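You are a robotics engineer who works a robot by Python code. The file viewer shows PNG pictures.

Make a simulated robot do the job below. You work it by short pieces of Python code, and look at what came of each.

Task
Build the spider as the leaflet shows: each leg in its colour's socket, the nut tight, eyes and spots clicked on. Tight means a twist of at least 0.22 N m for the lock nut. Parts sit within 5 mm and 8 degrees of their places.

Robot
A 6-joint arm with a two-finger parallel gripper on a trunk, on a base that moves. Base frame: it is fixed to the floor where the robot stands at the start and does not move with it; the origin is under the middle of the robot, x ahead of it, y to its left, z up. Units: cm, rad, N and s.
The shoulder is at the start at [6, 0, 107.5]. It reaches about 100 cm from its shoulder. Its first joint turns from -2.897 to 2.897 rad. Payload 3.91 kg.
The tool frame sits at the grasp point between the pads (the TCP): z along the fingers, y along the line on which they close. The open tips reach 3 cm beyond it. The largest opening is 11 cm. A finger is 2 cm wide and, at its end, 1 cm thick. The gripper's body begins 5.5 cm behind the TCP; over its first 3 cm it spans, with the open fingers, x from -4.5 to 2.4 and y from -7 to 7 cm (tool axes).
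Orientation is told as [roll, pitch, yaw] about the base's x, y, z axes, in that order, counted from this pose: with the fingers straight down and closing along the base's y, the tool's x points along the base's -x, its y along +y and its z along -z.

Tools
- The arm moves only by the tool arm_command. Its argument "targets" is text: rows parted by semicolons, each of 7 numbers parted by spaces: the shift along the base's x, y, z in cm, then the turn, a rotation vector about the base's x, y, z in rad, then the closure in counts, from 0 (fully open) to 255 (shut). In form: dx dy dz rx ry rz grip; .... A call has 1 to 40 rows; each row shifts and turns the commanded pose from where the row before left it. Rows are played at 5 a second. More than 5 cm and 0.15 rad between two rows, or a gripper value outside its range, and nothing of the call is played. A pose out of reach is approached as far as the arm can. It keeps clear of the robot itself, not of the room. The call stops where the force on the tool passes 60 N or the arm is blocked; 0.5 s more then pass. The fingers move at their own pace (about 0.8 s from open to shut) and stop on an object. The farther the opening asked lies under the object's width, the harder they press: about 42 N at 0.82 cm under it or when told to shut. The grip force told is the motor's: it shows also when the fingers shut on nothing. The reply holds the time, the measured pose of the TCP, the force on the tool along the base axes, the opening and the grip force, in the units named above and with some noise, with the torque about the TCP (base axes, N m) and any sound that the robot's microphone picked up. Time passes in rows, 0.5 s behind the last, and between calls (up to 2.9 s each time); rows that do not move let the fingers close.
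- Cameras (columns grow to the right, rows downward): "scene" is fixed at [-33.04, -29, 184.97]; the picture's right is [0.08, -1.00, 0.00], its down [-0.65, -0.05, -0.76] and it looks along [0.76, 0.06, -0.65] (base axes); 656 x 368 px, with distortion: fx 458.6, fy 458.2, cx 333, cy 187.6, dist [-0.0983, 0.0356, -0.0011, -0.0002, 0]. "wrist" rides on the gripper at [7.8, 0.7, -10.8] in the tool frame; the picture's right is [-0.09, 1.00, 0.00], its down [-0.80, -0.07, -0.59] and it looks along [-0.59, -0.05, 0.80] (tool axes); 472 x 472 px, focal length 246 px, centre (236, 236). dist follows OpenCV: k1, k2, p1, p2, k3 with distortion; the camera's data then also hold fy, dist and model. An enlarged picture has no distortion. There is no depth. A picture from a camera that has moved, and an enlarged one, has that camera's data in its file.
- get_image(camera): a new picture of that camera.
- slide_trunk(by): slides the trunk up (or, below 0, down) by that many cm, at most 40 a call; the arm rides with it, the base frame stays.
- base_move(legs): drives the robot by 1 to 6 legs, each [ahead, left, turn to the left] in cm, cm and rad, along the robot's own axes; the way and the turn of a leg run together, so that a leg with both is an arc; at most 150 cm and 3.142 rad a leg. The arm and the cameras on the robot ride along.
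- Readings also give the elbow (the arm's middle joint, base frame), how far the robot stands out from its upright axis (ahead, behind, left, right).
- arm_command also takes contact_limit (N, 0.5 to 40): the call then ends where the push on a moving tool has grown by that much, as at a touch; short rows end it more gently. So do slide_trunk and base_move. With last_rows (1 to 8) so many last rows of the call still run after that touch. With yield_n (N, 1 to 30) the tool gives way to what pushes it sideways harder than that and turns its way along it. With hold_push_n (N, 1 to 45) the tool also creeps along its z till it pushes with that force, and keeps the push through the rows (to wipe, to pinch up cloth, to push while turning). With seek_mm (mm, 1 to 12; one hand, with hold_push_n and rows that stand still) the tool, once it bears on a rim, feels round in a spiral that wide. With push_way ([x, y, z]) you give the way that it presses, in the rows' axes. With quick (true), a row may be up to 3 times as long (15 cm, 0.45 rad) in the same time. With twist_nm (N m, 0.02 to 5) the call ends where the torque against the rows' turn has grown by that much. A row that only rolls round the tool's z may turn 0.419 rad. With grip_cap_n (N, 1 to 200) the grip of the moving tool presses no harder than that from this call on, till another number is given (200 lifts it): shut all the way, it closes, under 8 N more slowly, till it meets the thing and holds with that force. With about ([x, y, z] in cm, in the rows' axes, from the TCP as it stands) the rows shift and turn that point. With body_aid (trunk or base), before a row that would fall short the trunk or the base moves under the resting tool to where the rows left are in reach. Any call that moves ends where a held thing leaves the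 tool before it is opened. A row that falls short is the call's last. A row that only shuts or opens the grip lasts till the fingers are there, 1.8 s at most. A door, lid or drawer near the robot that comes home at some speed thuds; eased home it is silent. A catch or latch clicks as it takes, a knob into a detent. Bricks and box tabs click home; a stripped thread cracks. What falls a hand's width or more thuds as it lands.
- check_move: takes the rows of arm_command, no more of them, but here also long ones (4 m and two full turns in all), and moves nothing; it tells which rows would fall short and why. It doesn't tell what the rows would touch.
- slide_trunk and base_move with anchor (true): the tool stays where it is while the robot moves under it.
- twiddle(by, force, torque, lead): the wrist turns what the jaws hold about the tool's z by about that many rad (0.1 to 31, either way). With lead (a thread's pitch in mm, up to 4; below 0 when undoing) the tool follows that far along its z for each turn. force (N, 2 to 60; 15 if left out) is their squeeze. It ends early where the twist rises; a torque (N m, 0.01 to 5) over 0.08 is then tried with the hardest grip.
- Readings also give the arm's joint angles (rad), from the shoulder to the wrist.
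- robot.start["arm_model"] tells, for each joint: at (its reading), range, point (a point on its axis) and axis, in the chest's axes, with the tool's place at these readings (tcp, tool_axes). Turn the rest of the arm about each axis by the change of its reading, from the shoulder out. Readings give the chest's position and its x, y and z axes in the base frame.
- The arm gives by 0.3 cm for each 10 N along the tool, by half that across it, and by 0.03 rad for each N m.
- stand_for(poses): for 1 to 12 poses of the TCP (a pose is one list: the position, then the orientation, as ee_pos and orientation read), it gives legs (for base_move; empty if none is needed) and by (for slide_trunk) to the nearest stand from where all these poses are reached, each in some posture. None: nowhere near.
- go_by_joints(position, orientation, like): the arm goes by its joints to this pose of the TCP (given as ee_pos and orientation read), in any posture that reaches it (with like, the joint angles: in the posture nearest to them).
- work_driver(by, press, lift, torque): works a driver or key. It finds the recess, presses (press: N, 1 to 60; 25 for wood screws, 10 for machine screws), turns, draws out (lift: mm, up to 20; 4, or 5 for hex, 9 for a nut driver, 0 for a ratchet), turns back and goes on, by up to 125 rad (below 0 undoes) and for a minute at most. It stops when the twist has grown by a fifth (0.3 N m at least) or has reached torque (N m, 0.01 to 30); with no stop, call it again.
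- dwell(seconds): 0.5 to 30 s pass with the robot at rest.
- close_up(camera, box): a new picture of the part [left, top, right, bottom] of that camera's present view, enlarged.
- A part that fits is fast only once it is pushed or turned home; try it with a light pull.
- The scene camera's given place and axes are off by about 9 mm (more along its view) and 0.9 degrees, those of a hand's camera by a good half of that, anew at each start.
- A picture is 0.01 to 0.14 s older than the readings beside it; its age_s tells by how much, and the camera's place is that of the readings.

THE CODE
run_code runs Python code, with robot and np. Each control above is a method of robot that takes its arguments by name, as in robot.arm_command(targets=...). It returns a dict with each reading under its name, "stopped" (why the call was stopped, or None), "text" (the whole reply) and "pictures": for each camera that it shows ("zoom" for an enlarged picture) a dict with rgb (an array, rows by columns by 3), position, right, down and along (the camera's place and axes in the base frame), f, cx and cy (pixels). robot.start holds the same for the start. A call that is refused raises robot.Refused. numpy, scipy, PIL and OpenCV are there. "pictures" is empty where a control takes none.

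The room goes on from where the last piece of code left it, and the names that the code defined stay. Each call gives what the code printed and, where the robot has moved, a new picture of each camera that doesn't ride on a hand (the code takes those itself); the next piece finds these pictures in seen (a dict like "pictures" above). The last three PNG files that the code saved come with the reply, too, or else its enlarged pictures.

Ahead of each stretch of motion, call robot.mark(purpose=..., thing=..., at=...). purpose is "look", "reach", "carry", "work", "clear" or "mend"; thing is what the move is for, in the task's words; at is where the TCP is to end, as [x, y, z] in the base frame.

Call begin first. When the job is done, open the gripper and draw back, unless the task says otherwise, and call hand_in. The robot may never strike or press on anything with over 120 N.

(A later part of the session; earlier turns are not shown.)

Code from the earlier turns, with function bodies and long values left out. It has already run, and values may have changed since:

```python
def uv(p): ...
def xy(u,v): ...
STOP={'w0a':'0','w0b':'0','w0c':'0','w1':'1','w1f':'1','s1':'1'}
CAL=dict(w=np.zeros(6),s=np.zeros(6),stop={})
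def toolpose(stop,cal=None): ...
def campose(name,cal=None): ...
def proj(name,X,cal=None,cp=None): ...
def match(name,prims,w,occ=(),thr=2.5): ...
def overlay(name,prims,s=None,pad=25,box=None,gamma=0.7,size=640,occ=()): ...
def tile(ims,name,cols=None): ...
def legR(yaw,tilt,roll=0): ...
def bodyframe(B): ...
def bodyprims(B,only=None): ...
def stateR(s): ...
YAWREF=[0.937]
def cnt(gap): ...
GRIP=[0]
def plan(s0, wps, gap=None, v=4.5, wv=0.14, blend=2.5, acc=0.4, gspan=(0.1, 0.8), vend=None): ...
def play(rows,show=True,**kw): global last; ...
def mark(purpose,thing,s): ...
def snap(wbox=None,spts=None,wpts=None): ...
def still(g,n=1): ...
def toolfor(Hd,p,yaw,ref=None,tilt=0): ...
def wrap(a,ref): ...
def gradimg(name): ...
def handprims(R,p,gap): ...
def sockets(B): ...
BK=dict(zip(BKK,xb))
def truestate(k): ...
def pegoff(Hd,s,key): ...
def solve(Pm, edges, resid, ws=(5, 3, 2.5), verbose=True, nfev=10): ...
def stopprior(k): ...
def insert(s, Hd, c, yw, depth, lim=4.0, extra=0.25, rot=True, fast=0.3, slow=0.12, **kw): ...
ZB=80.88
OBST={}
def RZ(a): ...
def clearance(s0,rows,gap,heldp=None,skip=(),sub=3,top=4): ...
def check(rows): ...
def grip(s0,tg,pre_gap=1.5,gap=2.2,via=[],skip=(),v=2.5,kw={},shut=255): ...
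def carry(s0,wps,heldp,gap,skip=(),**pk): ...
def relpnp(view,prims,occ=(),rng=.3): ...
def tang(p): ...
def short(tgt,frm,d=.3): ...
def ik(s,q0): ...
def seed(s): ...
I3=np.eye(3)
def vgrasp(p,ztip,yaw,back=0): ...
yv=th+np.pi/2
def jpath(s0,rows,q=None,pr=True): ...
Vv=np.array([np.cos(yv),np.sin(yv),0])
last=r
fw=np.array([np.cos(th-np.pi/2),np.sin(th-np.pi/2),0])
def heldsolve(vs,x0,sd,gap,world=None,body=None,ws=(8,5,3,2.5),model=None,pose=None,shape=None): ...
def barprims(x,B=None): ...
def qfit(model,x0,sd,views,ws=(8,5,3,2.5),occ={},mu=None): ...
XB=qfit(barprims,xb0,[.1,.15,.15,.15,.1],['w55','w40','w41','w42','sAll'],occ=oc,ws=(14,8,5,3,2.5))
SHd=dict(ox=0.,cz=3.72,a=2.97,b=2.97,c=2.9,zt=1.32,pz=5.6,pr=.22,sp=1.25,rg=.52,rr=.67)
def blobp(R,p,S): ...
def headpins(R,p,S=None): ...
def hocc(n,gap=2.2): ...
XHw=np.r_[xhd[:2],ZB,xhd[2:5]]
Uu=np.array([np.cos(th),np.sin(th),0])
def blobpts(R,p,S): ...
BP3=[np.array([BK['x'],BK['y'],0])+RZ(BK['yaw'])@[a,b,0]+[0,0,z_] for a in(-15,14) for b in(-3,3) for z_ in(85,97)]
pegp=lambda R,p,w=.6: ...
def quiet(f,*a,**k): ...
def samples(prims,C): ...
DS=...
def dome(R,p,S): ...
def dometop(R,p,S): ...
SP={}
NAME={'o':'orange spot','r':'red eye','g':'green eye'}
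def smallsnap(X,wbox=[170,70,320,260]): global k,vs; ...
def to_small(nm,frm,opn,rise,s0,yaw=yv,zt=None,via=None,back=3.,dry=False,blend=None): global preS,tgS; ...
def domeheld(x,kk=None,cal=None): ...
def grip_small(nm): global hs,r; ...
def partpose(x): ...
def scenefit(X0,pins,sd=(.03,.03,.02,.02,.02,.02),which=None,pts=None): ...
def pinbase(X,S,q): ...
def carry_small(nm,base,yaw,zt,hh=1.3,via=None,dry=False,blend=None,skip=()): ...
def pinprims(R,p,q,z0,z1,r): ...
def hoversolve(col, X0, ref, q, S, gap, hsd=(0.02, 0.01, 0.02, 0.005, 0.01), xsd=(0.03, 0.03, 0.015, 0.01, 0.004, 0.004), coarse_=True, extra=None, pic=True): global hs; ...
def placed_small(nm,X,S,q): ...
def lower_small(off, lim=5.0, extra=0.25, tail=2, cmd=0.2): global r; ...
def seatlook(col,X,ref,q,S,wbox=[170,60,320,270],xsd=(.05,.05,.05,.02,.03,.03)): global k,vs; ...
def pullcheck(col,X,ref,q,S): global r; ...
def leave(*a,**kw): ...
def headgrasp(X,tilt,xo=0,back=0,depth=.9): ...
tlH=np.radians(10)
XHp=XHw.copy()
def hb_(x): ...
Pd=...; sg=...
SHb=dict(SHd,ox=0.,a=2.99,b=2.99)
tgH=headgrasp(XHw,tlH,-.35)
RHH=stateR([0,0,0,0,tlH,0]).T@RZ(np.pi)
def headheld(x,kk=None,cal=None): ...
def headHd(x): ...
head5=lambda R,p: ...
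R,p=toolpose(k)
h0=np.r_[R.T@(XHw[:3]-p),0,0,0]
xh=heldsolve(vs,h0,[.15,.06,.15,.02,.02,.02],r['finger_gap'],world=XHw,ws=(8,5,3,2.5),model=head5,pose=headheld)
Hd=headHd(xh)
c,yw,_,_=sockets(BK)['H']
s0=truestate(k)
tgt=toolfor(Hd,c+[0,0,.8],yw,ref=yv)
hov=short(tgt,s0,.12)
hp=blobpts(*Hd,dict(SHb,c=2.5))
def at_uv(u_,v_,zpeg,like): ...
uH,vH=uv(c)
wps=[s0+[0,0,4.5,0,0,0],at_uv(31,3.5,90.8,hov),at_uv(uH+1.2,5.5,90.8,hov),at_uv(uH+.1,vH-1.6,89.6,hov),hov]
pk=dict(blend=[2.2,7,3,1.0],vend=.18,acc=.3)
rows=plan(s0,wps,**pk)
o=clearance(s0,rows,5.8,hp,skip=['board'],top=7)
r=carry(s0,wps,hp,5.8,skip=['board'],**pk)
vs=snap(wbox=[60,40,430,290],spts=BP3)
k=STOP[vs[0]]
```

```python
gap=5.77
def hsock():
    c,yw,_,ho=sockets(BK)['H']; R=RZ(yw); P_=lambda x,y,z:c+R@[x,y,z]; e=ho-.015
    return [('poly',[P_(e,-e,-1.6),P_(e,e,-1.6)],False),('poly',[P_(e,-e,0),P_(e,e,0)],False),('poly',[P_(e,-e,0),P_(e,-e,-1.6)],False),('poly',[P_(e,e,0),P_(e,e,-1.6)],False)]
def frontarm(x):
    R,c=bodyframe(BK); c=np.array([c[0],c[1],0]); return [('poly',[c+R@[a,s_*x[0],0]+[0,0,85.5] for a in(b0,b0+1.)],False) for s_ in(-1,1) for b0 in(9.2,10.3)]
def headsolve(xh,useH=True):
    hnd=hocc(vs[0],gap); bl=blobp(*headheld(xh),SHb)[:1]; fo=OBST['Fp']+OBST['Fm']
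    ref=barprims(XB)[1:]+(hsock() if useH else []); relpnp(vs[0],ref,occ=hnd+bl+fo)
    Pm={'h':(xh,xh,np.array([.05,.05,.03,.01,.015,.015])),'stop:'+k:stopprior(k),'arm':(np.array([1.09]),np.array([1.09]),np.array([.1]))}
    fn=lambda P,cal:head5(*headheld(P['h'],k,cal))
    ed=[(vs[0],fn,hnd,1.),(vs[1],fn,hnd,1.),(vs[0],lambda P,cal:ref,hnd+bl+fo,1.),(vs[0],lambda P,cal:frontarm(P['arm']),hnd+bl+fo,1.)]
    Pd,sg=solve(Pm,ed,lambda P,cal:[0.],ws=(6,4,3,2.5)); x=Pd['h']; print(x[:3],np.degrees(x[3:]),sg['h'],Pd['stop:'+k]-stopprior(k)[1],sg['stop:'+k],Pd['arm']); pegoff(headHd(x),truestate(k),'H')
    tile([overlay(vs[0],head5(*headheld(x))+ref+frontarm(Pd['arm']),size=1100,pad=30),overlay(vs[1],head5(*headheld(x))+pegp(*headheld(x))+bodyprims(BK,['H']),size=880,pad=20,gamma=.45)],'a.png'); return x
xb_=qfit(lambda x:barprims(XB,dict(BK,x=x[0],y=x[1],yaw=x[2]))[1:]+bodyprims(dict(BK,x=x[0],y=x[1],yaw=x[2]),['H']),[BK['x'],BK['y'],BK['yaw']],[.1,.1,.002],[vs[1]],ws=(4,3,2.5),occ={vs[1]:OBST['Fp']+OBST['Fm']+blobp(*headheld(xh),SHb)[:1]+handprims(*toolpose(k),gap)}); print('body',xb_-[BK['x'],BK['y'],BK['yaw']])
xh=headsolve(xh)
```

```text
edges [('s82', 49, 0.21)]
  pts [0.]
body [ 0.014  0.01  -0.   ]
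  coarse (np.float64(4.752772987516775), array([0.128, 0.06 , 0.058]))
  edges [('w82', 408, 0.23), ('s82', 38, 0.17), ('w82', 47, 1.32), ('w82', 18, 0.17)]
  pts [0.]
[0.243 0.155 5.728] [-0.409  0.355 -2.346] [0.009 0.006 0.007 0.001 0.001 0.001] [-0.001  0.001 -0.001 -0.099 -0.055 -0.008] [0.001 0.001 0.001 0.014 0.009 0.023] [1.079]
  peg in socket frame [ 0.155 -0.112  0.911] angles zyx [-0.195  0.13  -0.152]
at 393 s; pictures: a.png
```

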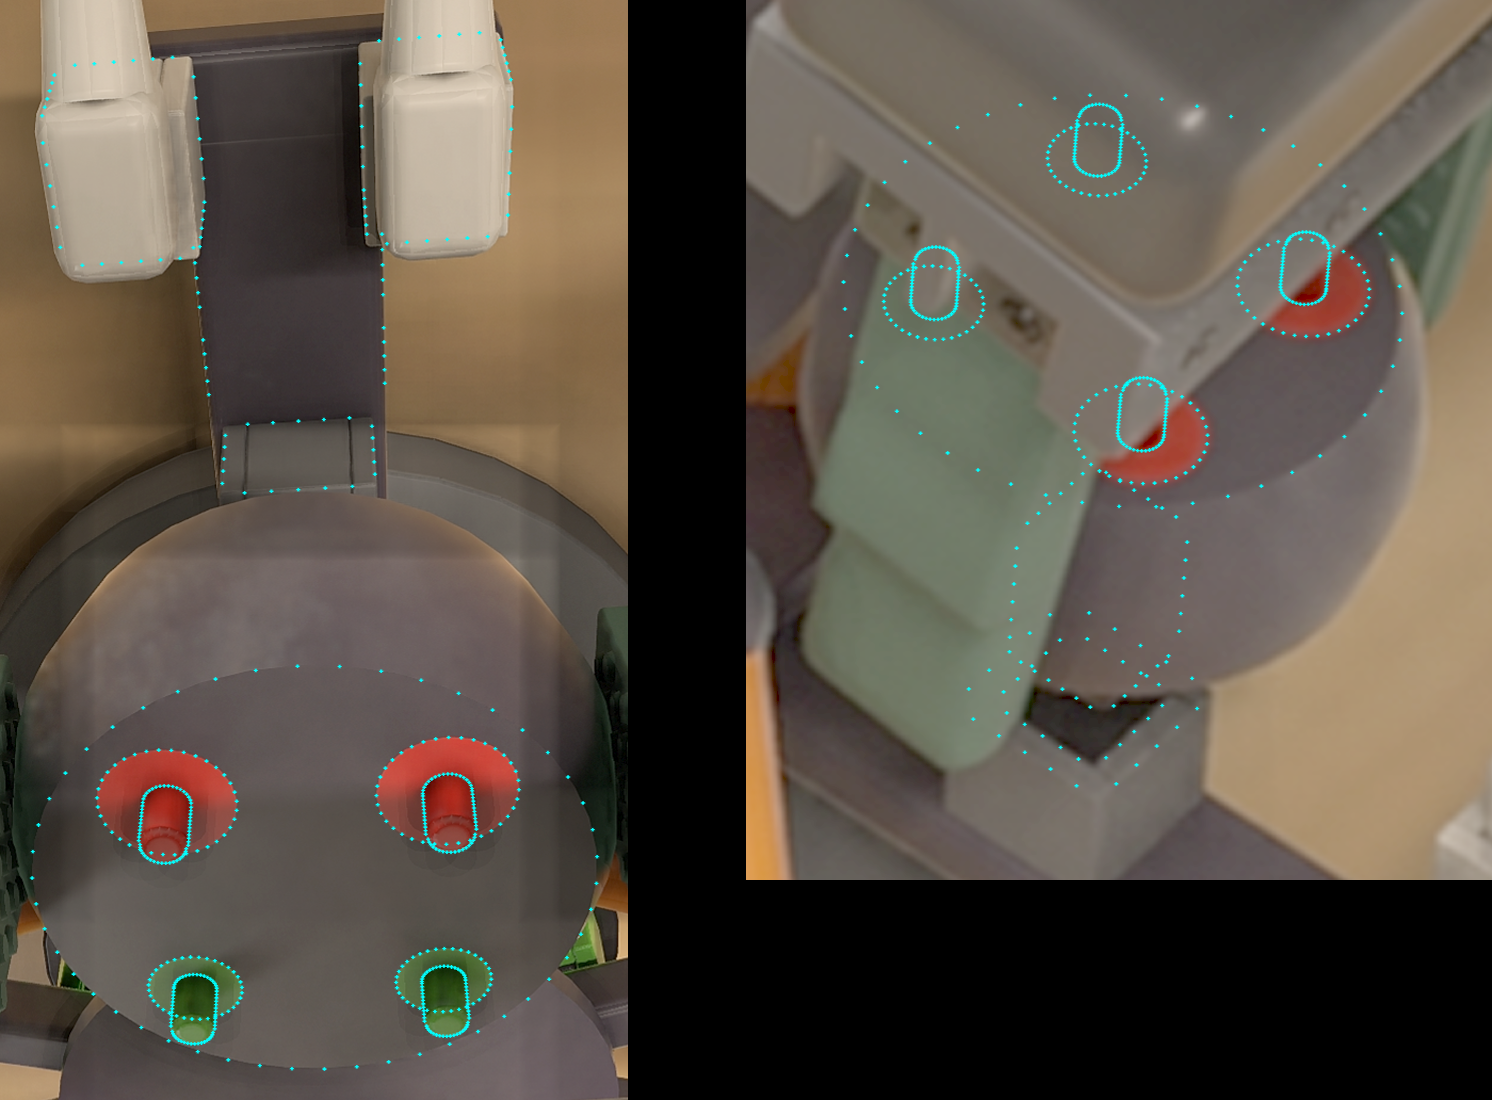

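```python
s=truestate(k); print('true-hov',(s-hov)[:3]@Uu,(s-hov)[:3]@Vv,(s-hov)[2], 'q cmd',ik(hov,np.array(last['joint angles']))[0],'q true',ik(s,np.array(last['joint angles']))[0])
c,yw,_,_=sockets(BK)['H']; Rs=RZ(yw)
r=insert(s,headHd(xh),c+[.01,.007,0]+Rs@[0.02,-.05,0],yw,1.6,lim=6,rot=False)
vs=snap(wbox=[130,40,360,280],spts=BP3); k=STOP[vs[0]]; CAL['stop'][k]=stopprior(k)[1]
xh=headsolve(xh,useH=False)
```

```text
true-hov -0.21303469741917128 -0.2095396761692987 0.10384233993256942 q cmd [-0.492  0.619  0.     1.929 -0.265  0.467  0.712] q true [-0.5    0.615  0.     1.934 -0.271  0.465  0.73 ]
  insert d [0.14  0.079 0.   ] rot [0. 0. 0.] h 0.91 rows 17
t 397.2 stop stopped in row 18: the force on the tool changed by as much as was asked; the commanded pose now lies on the row's line, as far along as the tool got ee [53.12, -32.1, 91.26] [-0.039, -0.183, 0.945] F [0.8, -0.1, -0.7] T [-0.01, 0.02, 0.01] gap 5.77 40.8 q [-0.489, 0.675, 0.0, 1.948, -0.314, 0.389, 0.766] ["joints allow a turn about the tool's z of: [2.269, -3.665]", "stopped in row 18: the force on the tool changed by as much as was asked; the commanded pose now lies on the row's line, as far along as the tool got"]
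  went 2.4567141860631665 of 2.5105519699556624
snap ['w83', 's83']
  coarse (np.float64(5.992822918264285), array([0.1  , 0.182, 0.082]))
  edges [('w83', 410, 0.26), ('s83', 46, 0.16), ('w83', 27, 0.42), ('w83', 20, 0.17)]
  pts [0.]
[0.243 0.154 5.729] [-0.432  0.375 -2.331] [0.009 0.006 0.007 0.001 0.001 0.001] [-0.001  0.    -0.    -0.1   -0.189 -0.051] [0.001 0.001 0.001 0.011 0.008 0.022] [1.079]
  peg in socket frame [-0.029  0.031 -1.599] angles zyx [-0.188  0.065 -0.134]
at 397 s; pictures: scene, a.png
```

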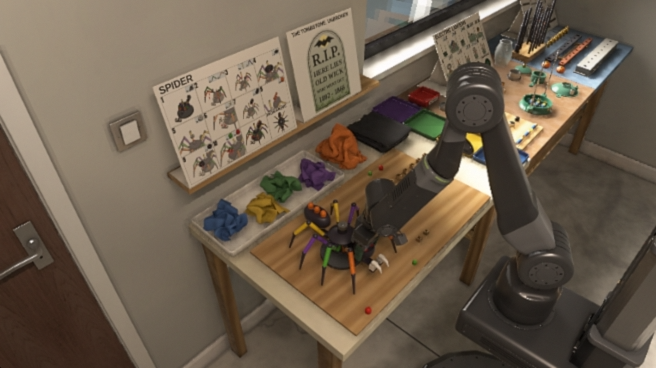

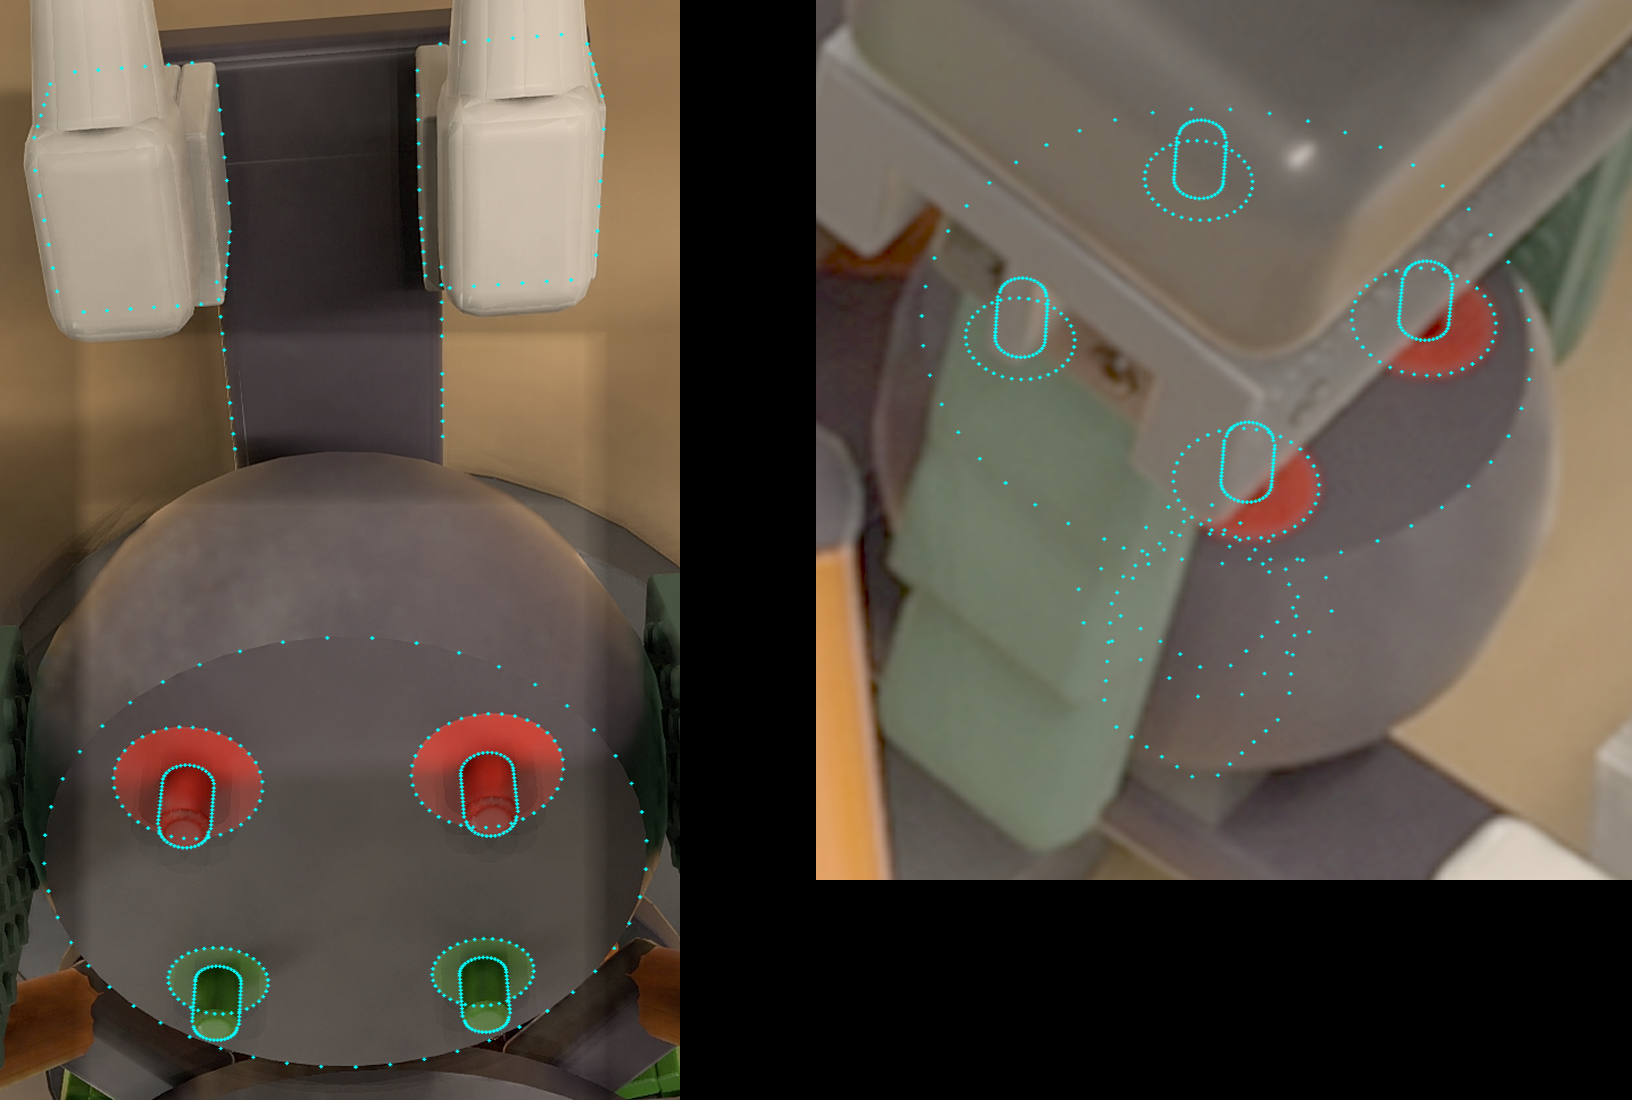

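```python
HEAD=np.r_[sockets(BK)['H'][0]+[.01,.007,-1.61],BK['yaw'],0,0]; OBST['head']=blobp(*partpose(HEAD),SHb)[:1]
PQ={'g+':(SHd['ox']-1.25,1.25),'g-':(SHd['ox']-1.25,-1.25),'r+':(SHd['ox']+1.25,1.25),'r-':(SHd['ox']+1.25,-1.25)}
for nm in('g2','r2','g1','r1'):
    o=[]
    for y_ in(-40,-10,9,30,55,80,100,125,145,170):
        s=vgrasp(SP[nm],ZB+.2,np.radians(y_)); c_=quiet(clearance,s,[[0,0,1,0,0,0,0]]*3,2.7,skip=['board',nm],top=1); o.append((y_,c_[0][0],c_[0][1][0]))
    s=vgrasp(SP[nm],ZB+.2,1.); print(nm,o,np.round(ik(s,seed(s))[0],2))
def eyestate(key,yaw,xo,col): 
    s=np.array([0,0,0,yaw,0,0.]); s[:3]=pinbase(HEAD,SHd,PQ[key])-stateR(s)@[xo,0,3.2]; return s
sv=dict(OBST); OBST.pop('head')
for key,y_,xo in(('g+',9,.1),('g-',99,.3),('r-',189,.3),('r+',99,-.48)):
    for q in PQ:
        if q!=key and 'e'+q not in OBST: OBST['p'+q]=[('cyl',pinbase(HEAD,SHd,PQ[q])+[0,0,.3],.22,.3)]
    OBST.pop('p'+key,None); yw_=BK['yaw']+np.radians(y_+126.3); s=eyestate(key,yw_,xo,key[0]); R2=2*DS[key[0]][0]
    print(key,np.degrees(yw_),quiet(clearance,s,[[0,0,.01,0,0,0,0]],R2+.8,top=4),np.round(ik(s,seed(s))[0],2))
    OBST['e'+key]=[('cyl',pinbase(HEAD,SHd,PQ[key])+[0,0,.5],R2/2,.5)]
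OBST.clear(); OBST.update(sv)
```

```text
g2 [(-40, 'Op', 0.65), (-10, 'Op', 0.86), (9, 'Op', 0.86), (30, 'Op', 2.97), (55, 'Op', 2.67), (80, 'Op', 2.82), (100, 'Op', 2.79), (125, 'Op', 1.91), (145, 'Op', 0.59), (170, 'Op', 0.86)] [-0.24  0.81  0.    2.13 -0.    0.2   0.18]
r2 [(-40, 'Om', 0.65), (-10, 'Om', 2.52), (9, 'Om', 2.69), (30, 'Om', 2.81), (55, 'Om', 2.59), (80, 'Om', 2.72), (100, 'Om', 0.7), (125, 'Om', 0.84), (145, 'Om', 0.51), (170, 'Om', 2.52)] [-0.81  0.84  0.    1.91  0.    0.39  0.75]
g1 [(-40, 'r1', 3.42), (-10, 'r1', 2.44), (9, 'r1', 1.94), (30, 'r1', 1.93), (55, 'r1', 1.94), (80, 'r1', 1.99), (100, 'r1', 2.59), (125, 'r1', 3.4), (145, 'r1', 3.29), (170, 'r1', 2.44)] [ 0.25  1.26  0.    0.77 -0.    1.1  -0.31]
r1 [(-40, 'g1', 3.64), (-10, 'g1', 2.66), (9, 'g1', 2.16), (30, 'g1', 2.09), (55, 'g1', 2.1), (80, 'g1', 2.21), (100, 'g1', 2.81), (125, 'g1', 3.62), (145, 'g1', 3.51), (170, 'g1', 2.66)] [ 0.33  1.29  0.    0.72 -0.    1.13 -0.39]
g+ 8.857593305245958 [('pg-', (0.64, 0)), ('pr+', (0.66, 0)), ('cap', (1.11, 0)), ('Op', (1.23, 0))] [-0.39  0.67  0.    1.73 -0.    0.74  1.17]
g- 98.85759330524596 [('eg+', (0.41, 0)), ('pr-', (0.84, 0)), ('Om', (1.03, 0)), ('cap', (1.08, 0))] [-0.45  0.68  0.    1.71 -0.    0.75 -0.34]
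r- 188.85759330524598 [('eg-', (0.4, 0)), ('pr+', (0.84, 0)), ('Om', (1.05, 0)), ('Fm', (2.39, 0))] [-0.48  0.64  0.    1.79 -0.    0.71 -1.88]
r+ 98.85759330524596 [('er-', (0.37, 0)), ('eg+', (0.57, 0)), ('Op', (1.01, 0)), ('Fp', (2.35, 0))] [-0.41  0.63  0.    1.82 -0.    0.69 -0.38]
at 397 s; pictures: none, as the robot has not moved
```

```python
s0=truestate(k)
def arrive_small(nm,yaw,gp,xo):
    global tgS
    X=np.r_[SP[nm],ZB]; smallsnap(X); hnd=handprims(*toolpose(k),gp); pr=dome(I3,X,DS[nm[0]])+dometop(I3,X,DS[nm[0]])
    relpnp(vs[0],pr[:1],occ=hnd)
    Pd,sg=solve({'stop:'+k:stopprior(k),'x':(SP[nm],SP[nm],np.array([.03,.03]))},[(n,lambda P,cal:dome(I3,np.r_[P['x'],ZB],DS[nm[0]]),hnd,1.) for n in vs[:1]]+[(vs[0],lambda P,cal:dometop(I3,np.r_[P['x'],ZB],DS[nm[0]]),hnd,.7)],lambda P,cal:[0.],ws=(5,3,2.5))
    print('  moved',Pd['x']-SP[nm],'stop',Pd['stop:'+k]-stopprior(k)[1],'state-pre',truestate(k)-preS); SP[nm]=Pd['x']; tgS=smallgrasp(nm,yaw,xo)
    X=np.r_[SP[nm],ZB]; pr=dome(I3,X,DS[nm[0]])+dometop(I3,X,DS[nm[0]])
    tile([overlay(vs[0],pr,size=700,pad=150),overlay(vs[1],pr,size=700,pad=50)],'a.png')
def smallgrasp(nm,yaw,xo,back=0):
    s=vgrasp(SP[nm],ZB+.2,yaw,back); s[:3]-=stateR(s)[:,0]*xo; return s
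yg=np.radians(35); tgS=smallgrasp('g2',yg,.1); preS=smallgrasp('g2',yg,.1,2.7); gp=2.35
up=-stateR(s0)[:,2]; up=up+fw*.25; up/=np.linalg.norm(up); opn=6.45
w1=s0+[*(up*4.6),0,0,0]; w2=preS.copy(); w2[:3]=np.r_[xy(25,2.5)[:2],95.5]; w2[3]=yg+.1; w3=preS+[*(-.6*Uu[:2]),3,0,0,0]
g=GRIP[0]; GRIP[0]=cnt(opn); rows=plan(s0,[w1,w2,w3,preS],gp,blend=[1.5,3,2],vend=.25,acc=.25,gspan=(.4,.8)); GRIP[0]=g
n_=sum(r_[6]==cnt(opn) for r_ in rows); print(n_,len(rows))
o=clearance(s0,rows[:n_+2],opn,top=6); o2=clearance(s0,rows,gp,top=6,skip=['head']); check(rows); q=jpath(s0,rows,pr=False); print(np.round(q[-1],2), np.round(np.abs(np.diff(q,axis=0)).max(0),2))
assert o[0][1][0]>.15 and o2[0][1][0]>.5
mark('clear','head',w1); play(still(cnt(opn)),show=False)
mark('reach','green eye',tgS); r=play(rows); YAWREF[0]=yg
arrive_small('g2',yg,gp,.1)
```

```text
3 9
  clearance [('head', (0.2, 0)), ('Om', (0.44, 0)), ('Op', (0.6, 0)), ('body', (2.52, 0)), ('Fm', (2.55, 1)), ('Fp', (2.71, 1))] of 5
  clearance [('body', (1.28, 0)), ('g2', (1.4, 8)), ('Om', (2.04, 0)), ('Op', (2.09, 0)), ('Fm', (2.37, 1)), ('Fp', (2.44, 1))] of 9
[-0.24  0.72  0.    2.13 -0.    0.29  0.56] [0.08 0.08 0.   0.05 0.11 0.1  0.05]
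t 400.4 stop None ee [56.44, -46.66, 86.8] [0.002, 0.0, 0.607] F [0.0, -0.2, 0.6] T [-0.01, -0.02, 0.03] gap 2.3 0.1 q [-0.23, 0.716, 0.0, 2.135, 0.002, 0.291, 0.557] ["joints allow a turn about the tool's z of: [2.443, -3.491]"]
snap ['w84', 's84']
  coarse (np.float64(5.442931347550315), array([0.121, 0.048, 0.056]))
  edges [('w84', 56, 0.23), ('w84', 36, 0.12)]
  pts [0.]
  moved [0.014 0.005] stop [-0.    -0.     0.    -0.067 -0.023 -0.139] state-pre [ 0.102 -0.077 -0.162 -0.002  0.     0.002]
at 400 s; pictures: scene, a.png
```

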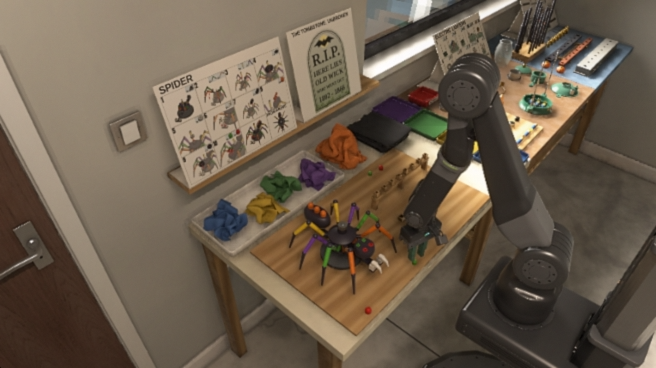

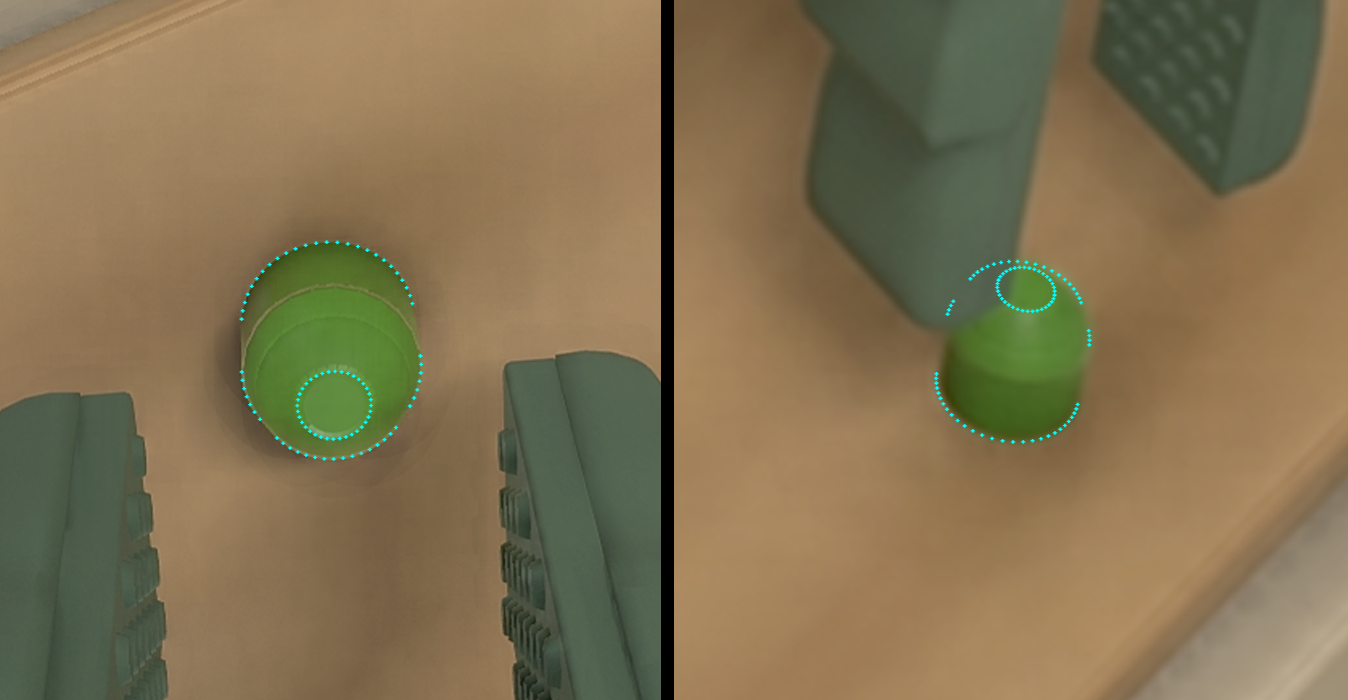

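```python
grip_small('g2')
assert 1.1<r['finger_gap']<1.4 and abs(hs[0]-.1)<.3 and 3<hs[2]<3.55
def headref(done,hide=()):
    def f(R,p):
        o=[]; zt=SHd['cz']+SHd['zt']
        for q,xy_ in PQ.items():
            if q in hide: continue
            if q in done: o+=dome(R,p+R@[*xy_,zt+.02],DS[q[0]])
            else: o+=pinprims(R,p,xy_,zt,SHd['pz'],SHd['pr'])+[('circ',p+R@[*xy_,zt],R,SHd['rr'] if q[0]=='r' else SHd['rg'])]
        return o+blobp(R,p,SHb)[1:]
    return f
ref=headref([]); HEAD=scenefit(HEAD,ref,sd=(.03,.03,.02,.03,.01,.01))
def eyeyaw(y_): return HEAD[3]+np.radians(y_+126.3)
key='g+'; PB=pinbase(HEAD,SHd,PQ[key]); s0=truestate(k); yw_=eyeyaw(9)
w1=s0+[0,0,5,0,0,0]; w2=np.r_[xy(23.5,6.5)[:2],96.5,yw_+.15,0,0]; w3=np.r_[PB[:2]+fw[:2]*1.2+Uu[:2]*.5,96.5,yw_,0,0]
r=carry_small('g2',PB,yw_,0,hh=1.5,via=[w1,w2,w3],blend=[2.5,4,1.2])
def eyesnap():
    global vs,k
    vs=snap(wbox=[150,70,340,270],spts=[HEAD[:3]+[a,b,c_] for a in(-4,4) for b in(-4,4) for c_ in(3,9)]); k=STOP[vs[0]]; CAL['stop'][k]=stopprior(k)[1]
eyesnap(); HEAD,off=hoversolve('g',HEAD,ref,PQ[key],SHd,1.25)
```

```text
clearance [('board', (0.2, 3)), ('g2', (0.42, 1)), ('Op', (2.98, 3)), ('Fp', (3.3, 3))] of 4
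t 402.4 stop None ee [56.37, -46.52, 84.2] [0.001, -0.001, 0.615] F [-0.9, -0.1, 0.2] T [0.02, -0.03, 0.0] gap 1.19 42.1 q [-0.234, 0.799, 0.0, 2.129, 0.002, 0.211, 0.555] ['mean force: [0.05, -0.15, -0.21]', "joints allow a turn about the tool's z of: [2.443, -3.491]"]
snap ['w85', 's85']
  edges [('w85', 10, 0.77), ('w85', 6, 2.66), ('s85', 11, 0.22)]
  pts [0.2]
  held [ 0.171 -0.005  3.319] [-0.011 -0.265] [0.036 0.015 0.054 0.009 0.02 ] stop [-0.    -0.     0.     0.005 -0.061 -0.022]
  edges [('sT', 355, 0.15)]
  pts [0.]
  part [0.02  0.004 0.009] [-0.172  0.168  0.003]
  clearance [('head', (0.91, 7)), ('Op', (1.27, 7)), ('cap', (2.75, 7)), ('nut', (3.18, 7)), ('Fp', (3.55, 0)), ('Om', (3.98, 7))] of 8
  clearance [('head', (0.91, 7)), ('Op', (1.27, 7)), ('cap', (2.75, 7)), ('nut', (3.18, 7))] of 8
t 404.4 stop None ee [55.57, -31.32, 95.36] [-0.001, -0.002, 0.152] F [1.0, 0.8, -0.5] T [0.01, -0.01, -0.02] gap 1.19 41.4 q [-0.386, 0.635, 0.0, 1.726, -0.003, 0.78, 1.175] ["joints allow a turn about the tool's z of: [1.745, -4.189]"]
snap ['w86', 's86']
  coarse (np.float64(4.605596133496093), array([0.074, 0.026, 0.026]))
  edges [('w86', 19, 1.53), ('w86', 7, 3.14), ('s86', 20, 2.19), ('w86', 382, 0.34), ('s86', 364, 0.15)]
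  pts [0.]
  held [ 0.168 -0.004  3.318] [-0.001 -0.36 ] part moved [0.008 0.002 0.   ] [ 0.029 -0.077  0.059] stop [-0.     0.    -0.    -0.082 -0.021 -0.045]
  OFF [ 0.145 -0.081  1.518] u,v 0.16432260951860014 0.02272798858051585 axis diff [0.173 0.025]
at 404 s; pictures: scene, a.png
```

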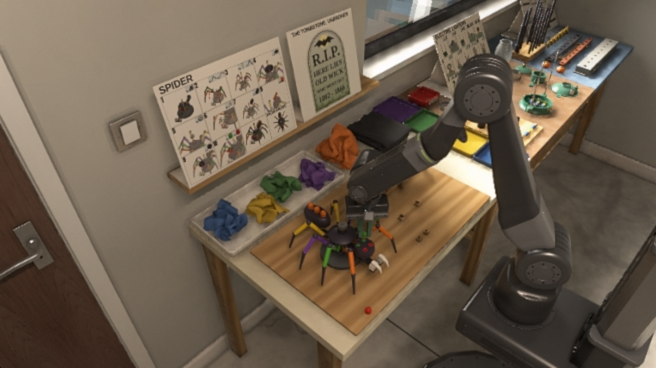

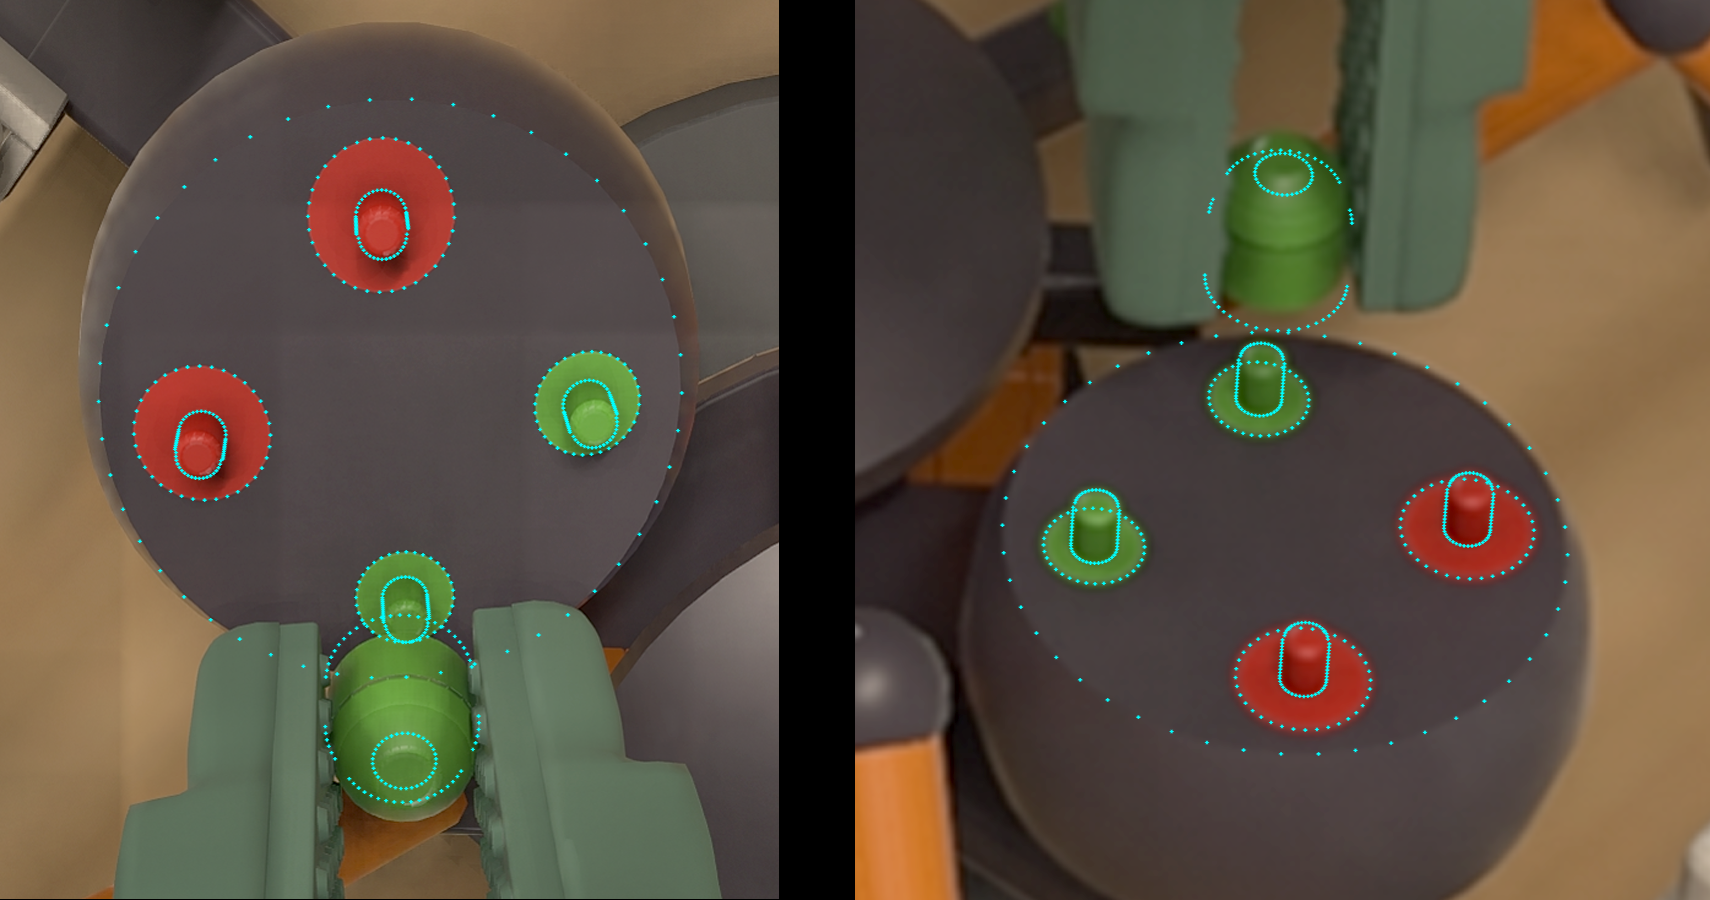

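```python
def heldcoarse(col,h0,gap,rx=.4,rz=.3,views=None):
    hnd=handprims(*toolpose(k),gap); best=(-1,None); views=views or vs[:1]; D=[]
    for n in views:
        cp=campose(n); pr=dome(*domeheld(h0),DS[col]); X,T,M,I=samples(pr,cp[1]); idx=match(n,pr,3,hnd,thr=0)[0]
        q=proj(n,X[idx],cp=cp); t=proj(n,X[idx]+.01*T[idx],cp=cp)-q; t/=np.linalg.norm(t,axis=1)[:,None]; D.append((n,cp,X[idx],np.stack([-t[:,1],t[:,0]],1),gradimg(n)))
    R,p=toolpose(k)
    for a in np.arange(-rx,rx+.001,.015):
        for b in (np.arange(-rz,rz+.001,.03) if rz else [0]):
            sc=0
            for n,cp,X,nn,G in D:
                if len(X)==0: continue
                q=proj(n,X+R@[a,0,b],cp=cp); i=np.clip(q[:,1].astype(int),0,G[0].shape[0]-1); j=np.clip(q[:,0].astype(int),0,G[0].shape[1]-1)
                sc+=np.minimum(np.linalg.norm(G[0][i,j]*nn[:,:1]+G[1][i,j]*nn[:,1:],axis=1),6).sum()
            if sc>best[0]: best=(sc,(a,b))
    print('  heldcoarse',best); h=np.array(h0,float); h[0]+=best[1][0]; h[2]+=best[1][1]; return h
hs=heldcoarse('g',np.r_[hs[0],0,3.27,0,0],1.19,rz=0)
HEAD,off=hoversolve('g',HEAD,ref,PQ[key],SHd,1.19,hsd=(.06,.015,.1,.008,.015),coarse_=False)
```

```text
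heldcoarse (np.float64(184.29805012473525), (np.float64(-0.1599999999999998), 0))
  edges [('w86', 31, 0.24), ('w86', 33, 0.86), ('s86', 16, 0.21), ('w86', 387, 0.32), ('s86', 362, 0.14)]
  pts [0.]
  held [0.08  0.002 3.143] [ 0.019 -0.566] part moved [ 0.006  0.002 -0.   ] [ 0.004 -0.047  0.036] stop [-0.     0.    -0.    -0.082 -0.02  -0.045]
  OFF [ 0.23  -0.062  1.692] u,v 0.22039329661754983 0.08974806062138975 axis diff [0.428 0.092]
at 404 s; pictures: a.png
```

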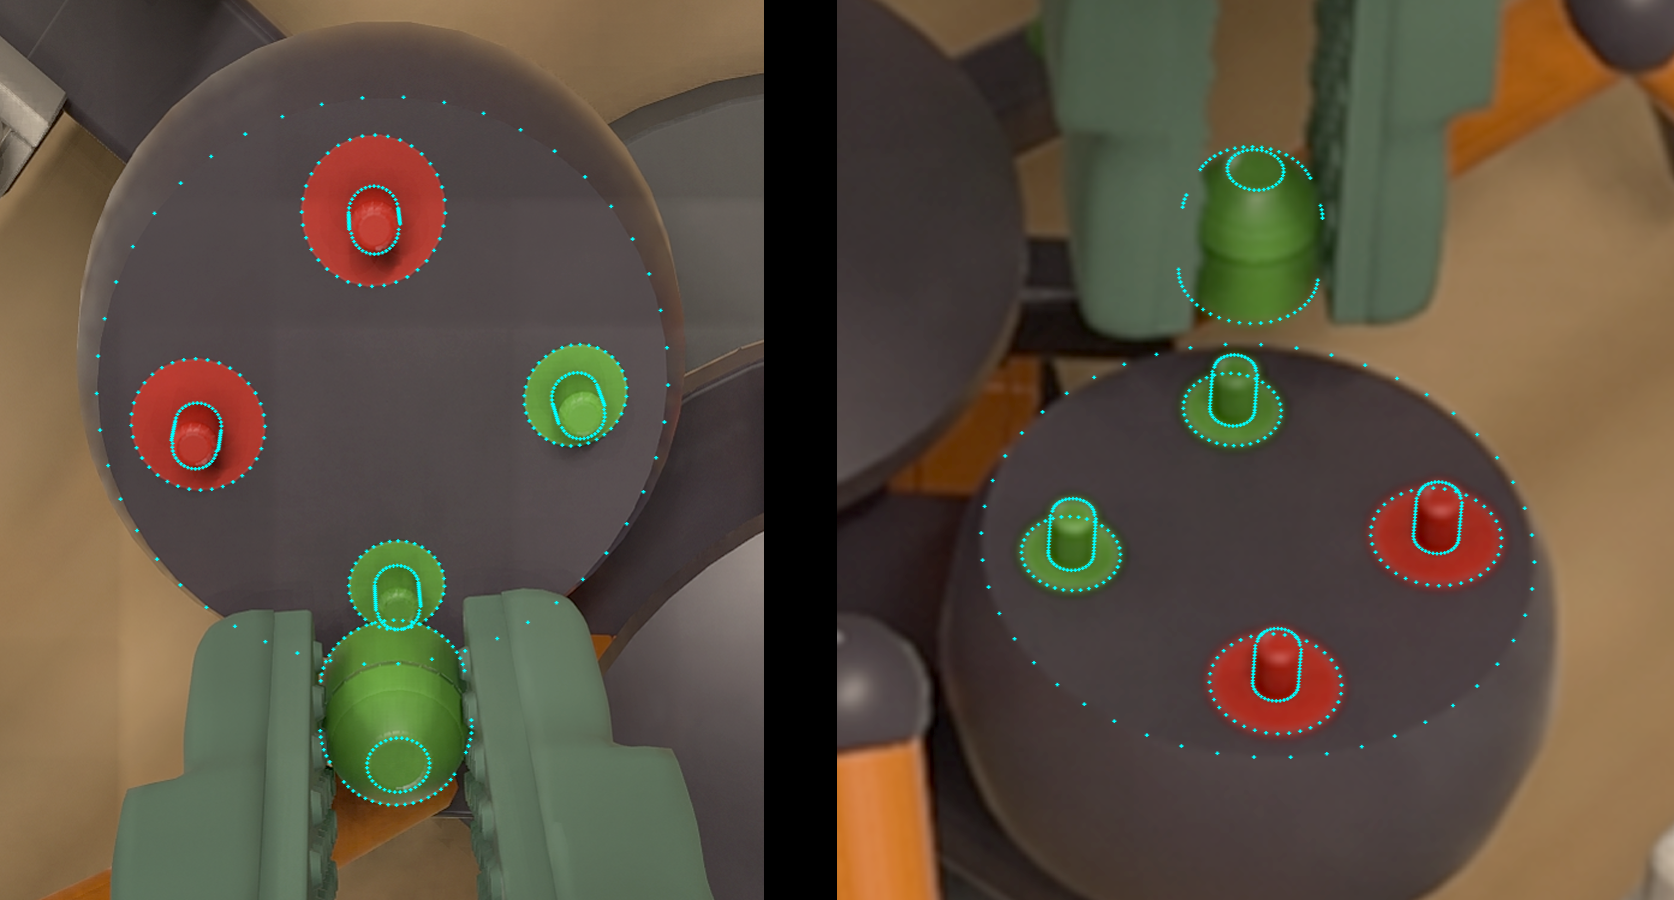

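```python
t=tang(truestate(k)); e=off@t*np.sign(t@Uu)
r=lower_small(off,cmd=e)
X_,off=seatlook('g',HEAD,headref([],[key]),PQ[key],SHd,wbox=[150,70,340,270])
```

```text
shift [-0.23   0.062  0.   ]
t 407.8 stop stopped in row 14: the force on the tool changed by as much as was asked; the commanded pose now lies on the row's line, as far along as the tool got ee [55.28, -31.17, 93.64] [-0.001, -0.004, 0.152] F [1.0, -0.1, 0.0] T [0.04, -0.05, -0.02] gap 1.19 42.6 q [-0.394, 0.667, 0.0, 1.738, -0.007, 0.735, 1.183] ["joints allow a turn about the tool's z of: [1.745, -4.189]", 'heard: snap', "stopped in row 14: the force on the tool changed by as much as was asked; the commanded pose now lies on the row's line, as far along as the tool got"]
snap ['w87', 's87']
  coarse (np.float64(4.611939847890855), array([-0.023,  0.058, -0.006]))
  edges [('w87', 34, 0.13), ('w87', 33, 0.77), ('s87', 17, 0.27), ('w87', 308, 0.4), ('s87', 276, 0.15)]
  pts [0.]
  held [0.084 0.003 3.138] [ 0.1   -0.519] part moved [-0.027  0.001 -0.028] [ 0.186 -0.593  0.32 ] stop [-0.     0.     0.    -0.062 -0.084 -0.041]
  OFF [-0.019 -0.006  0.023] u,v -0.0118679928773997 -0.01593241815364159 axis diff [0.908 0.48 ]
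  hand moved [-0.331  0.038 -1.683]
at 408 s; pictures: scene, a.png
```

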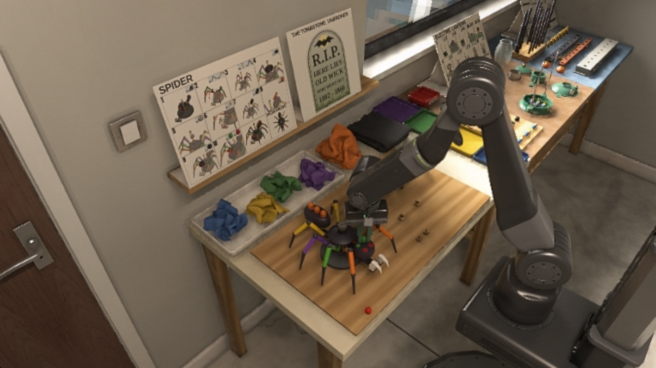

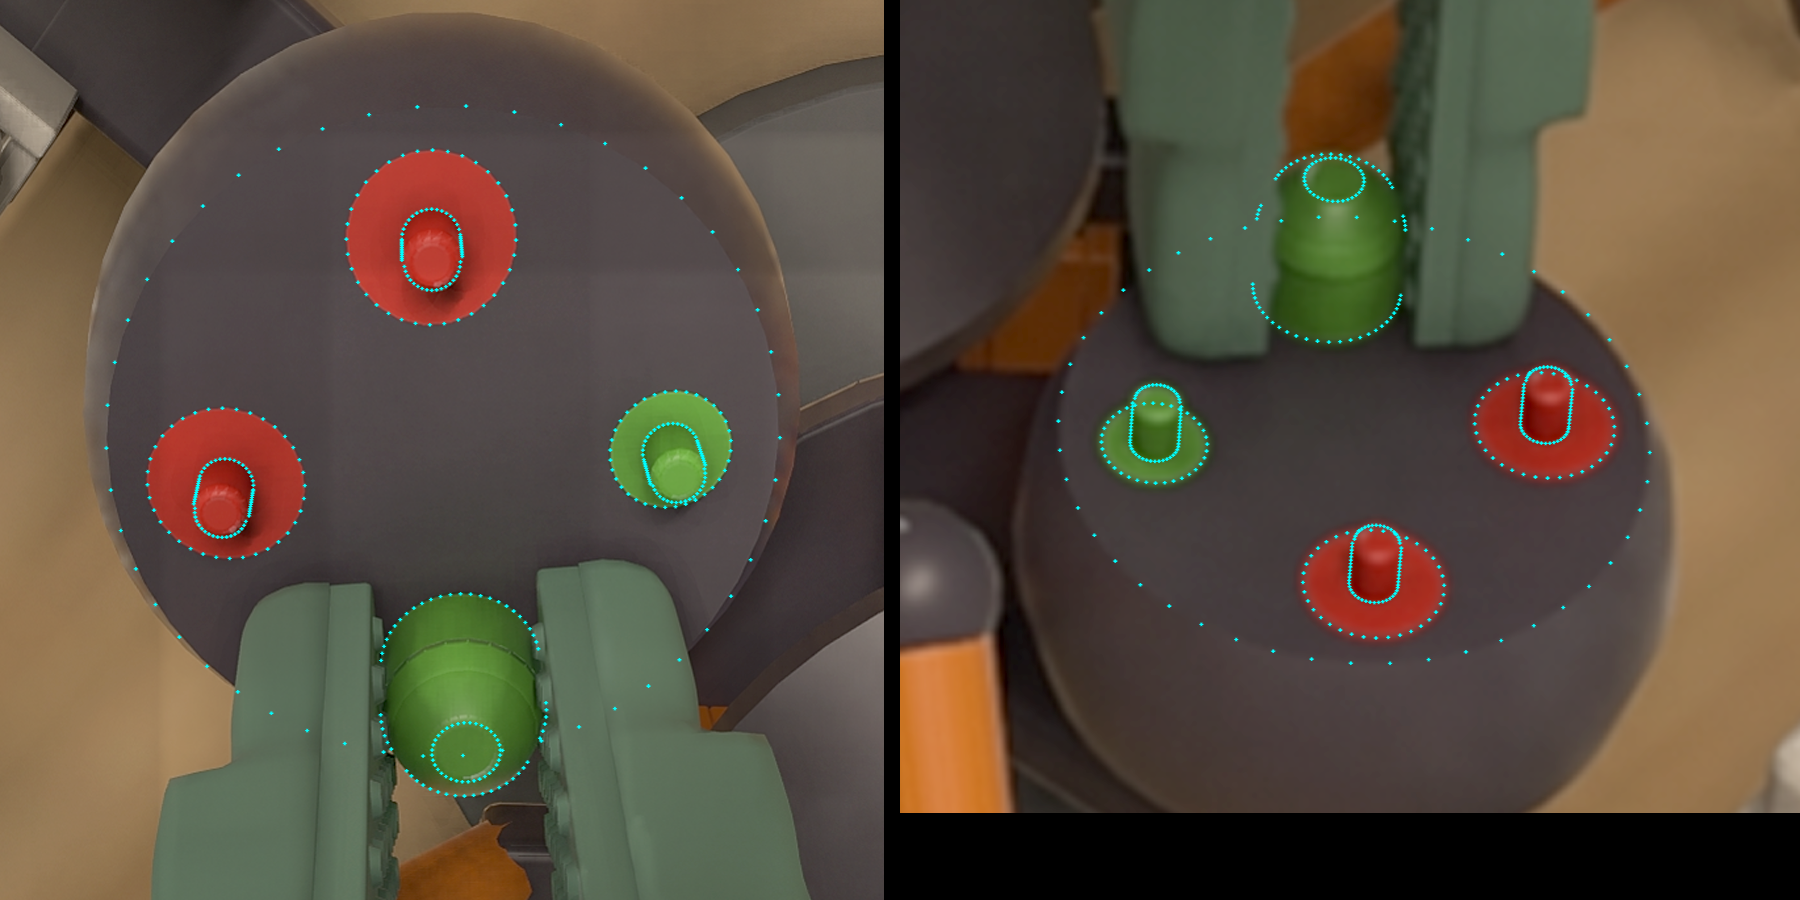

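```python
_sl=seatlook
def seatlook(col,X,ref,q,S,wbox=[150,70,340,280],xsd=(.05,.05,.05,.02,.03,.03)): return _sl(col,X,ref,q,S,wbox,xsd)
s0=pullcheck('g',X_,headref([],[key]),PQ[key],SHd); DONE=[key]
placed_small('g2',HEAD,SHd,PQ[key])
def fetch(nm,frm,s0,yaw,xo,opn,rise,via=None,zt=99.3,blend=None):
    global tgS,preS,r
    tgS=smallgrasp(nm,yaw,xo); preS=smallgrasp(nm,yaw,xo,2.8); gp=2*DS[nm[0]][0]+1.0; s0=s0.copy(); s0[3]=wrap(s0[3],YAWREF[0])
    d=preS-s0; d[2:]=0; d/=np.linalg.norm(d)
    if via is None:
        w2=s0+(preS-s0)*.55; w2[2]=zt; w3=preS-d*2.; w3[2]=preS[2]+4.5; via=[w2,w3]
    blend=blend or [min(rise*.4,1.8)]+[6]*(len(via)-1)+[2.5]
    g=GRIP[0]; GRIP[0]=cnt(opn); rows=plan(s0,[s0+[0,0,rise,0,0,0]]+via+[preS],gp,blend=blend,vend=.25); GRIP[0]=g
    o=clearance(s0,rows,opn,top=6,skip=['head']); assert o[0][1][0]>.2
    r=leave(frm,NAME[nm[0]],tgS,via+[preS],gp,opn=opn,rise=rise,s0=s0,blend=blend,vend=.25)
    arrive_small(nm,yaw,gp,xo)
fetch('g1','green eye',s0,np.radians(60),.3,2.1,5.2)
```

```text
t 408.5 stop None ee [55.2, -31.24, 94.0] [-0.004, -0.007, 0.151] F [1.7, 0.4, 0.3] T [-0.05, -0.09, 0.01] gap 1.19 41.7 q [-0.394, 0.665, 0.0, 1.737, -0.009, 0.74, 1.187] ["joints allow a turn about the tool's z of: [1.745, -4.189]"]
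  part rose 0.177 hand rose 0.183 gap under cap 0.032
t 409.2 stop None ee [55.34, -31.27, 93.73] [-0.002, -0.002, 0.152] F [0.8, -0.2, 0.2] T [0.02, 0.02, -0.05] gap 1.19 41.8 q [-0.393, 0.668, 0.0, 1.737, -0.005, 0.737, 1.18] ["joints allow a turn about the tool's z of: [1.745, -4.189]"]
  clearance [('on_g2', (0.35, 0)), ('Op', (1.34, 0)), ('g1', (1.45, 13)), ('cap', (1.63, 0)), ('Gp', (1.85, 3)), ('Pp', (2.41, 4))] of 14
  clearance [('head', (0.12, 0)), ('on_g2', (0.35, 0)), ('Op', (1.34, 0)), ('g1', (1.45, 13))] of 14
t 413.9 stop None ee [96.86, -32.47, 87.09] [0.001, 0.002, 1.043] F [0.0, -0.2, 0.0] T [0.05, 0.01, 0.02] gap 2.3 0.1 q [0.25, 1.223, 0.0, 0.761, 0.002, 1.159, -0.358] ["joints allow a turn about the tool's z of: [3.316, -2.618]"]
rows 14 err [0.272 0.226 0.224] [-0.168 -0.111  0.067]
snap ['w89', 's89']
  coarse (np.float64(5.083588999220134), array([0.013, 0.125, 0.048]))
  edges [('w89', 56, 0.25), ('w89', 34, 0.09)]
  pts [0.]
  moved [0.001 0.018] stop [-0.    -0.     0.    -0.004 -0.085 -0.133] state-pre [ 0.308  0.078  0.084 -0.004 -0.002  0.001]
at 414 s; pictures: scene, a.png
```

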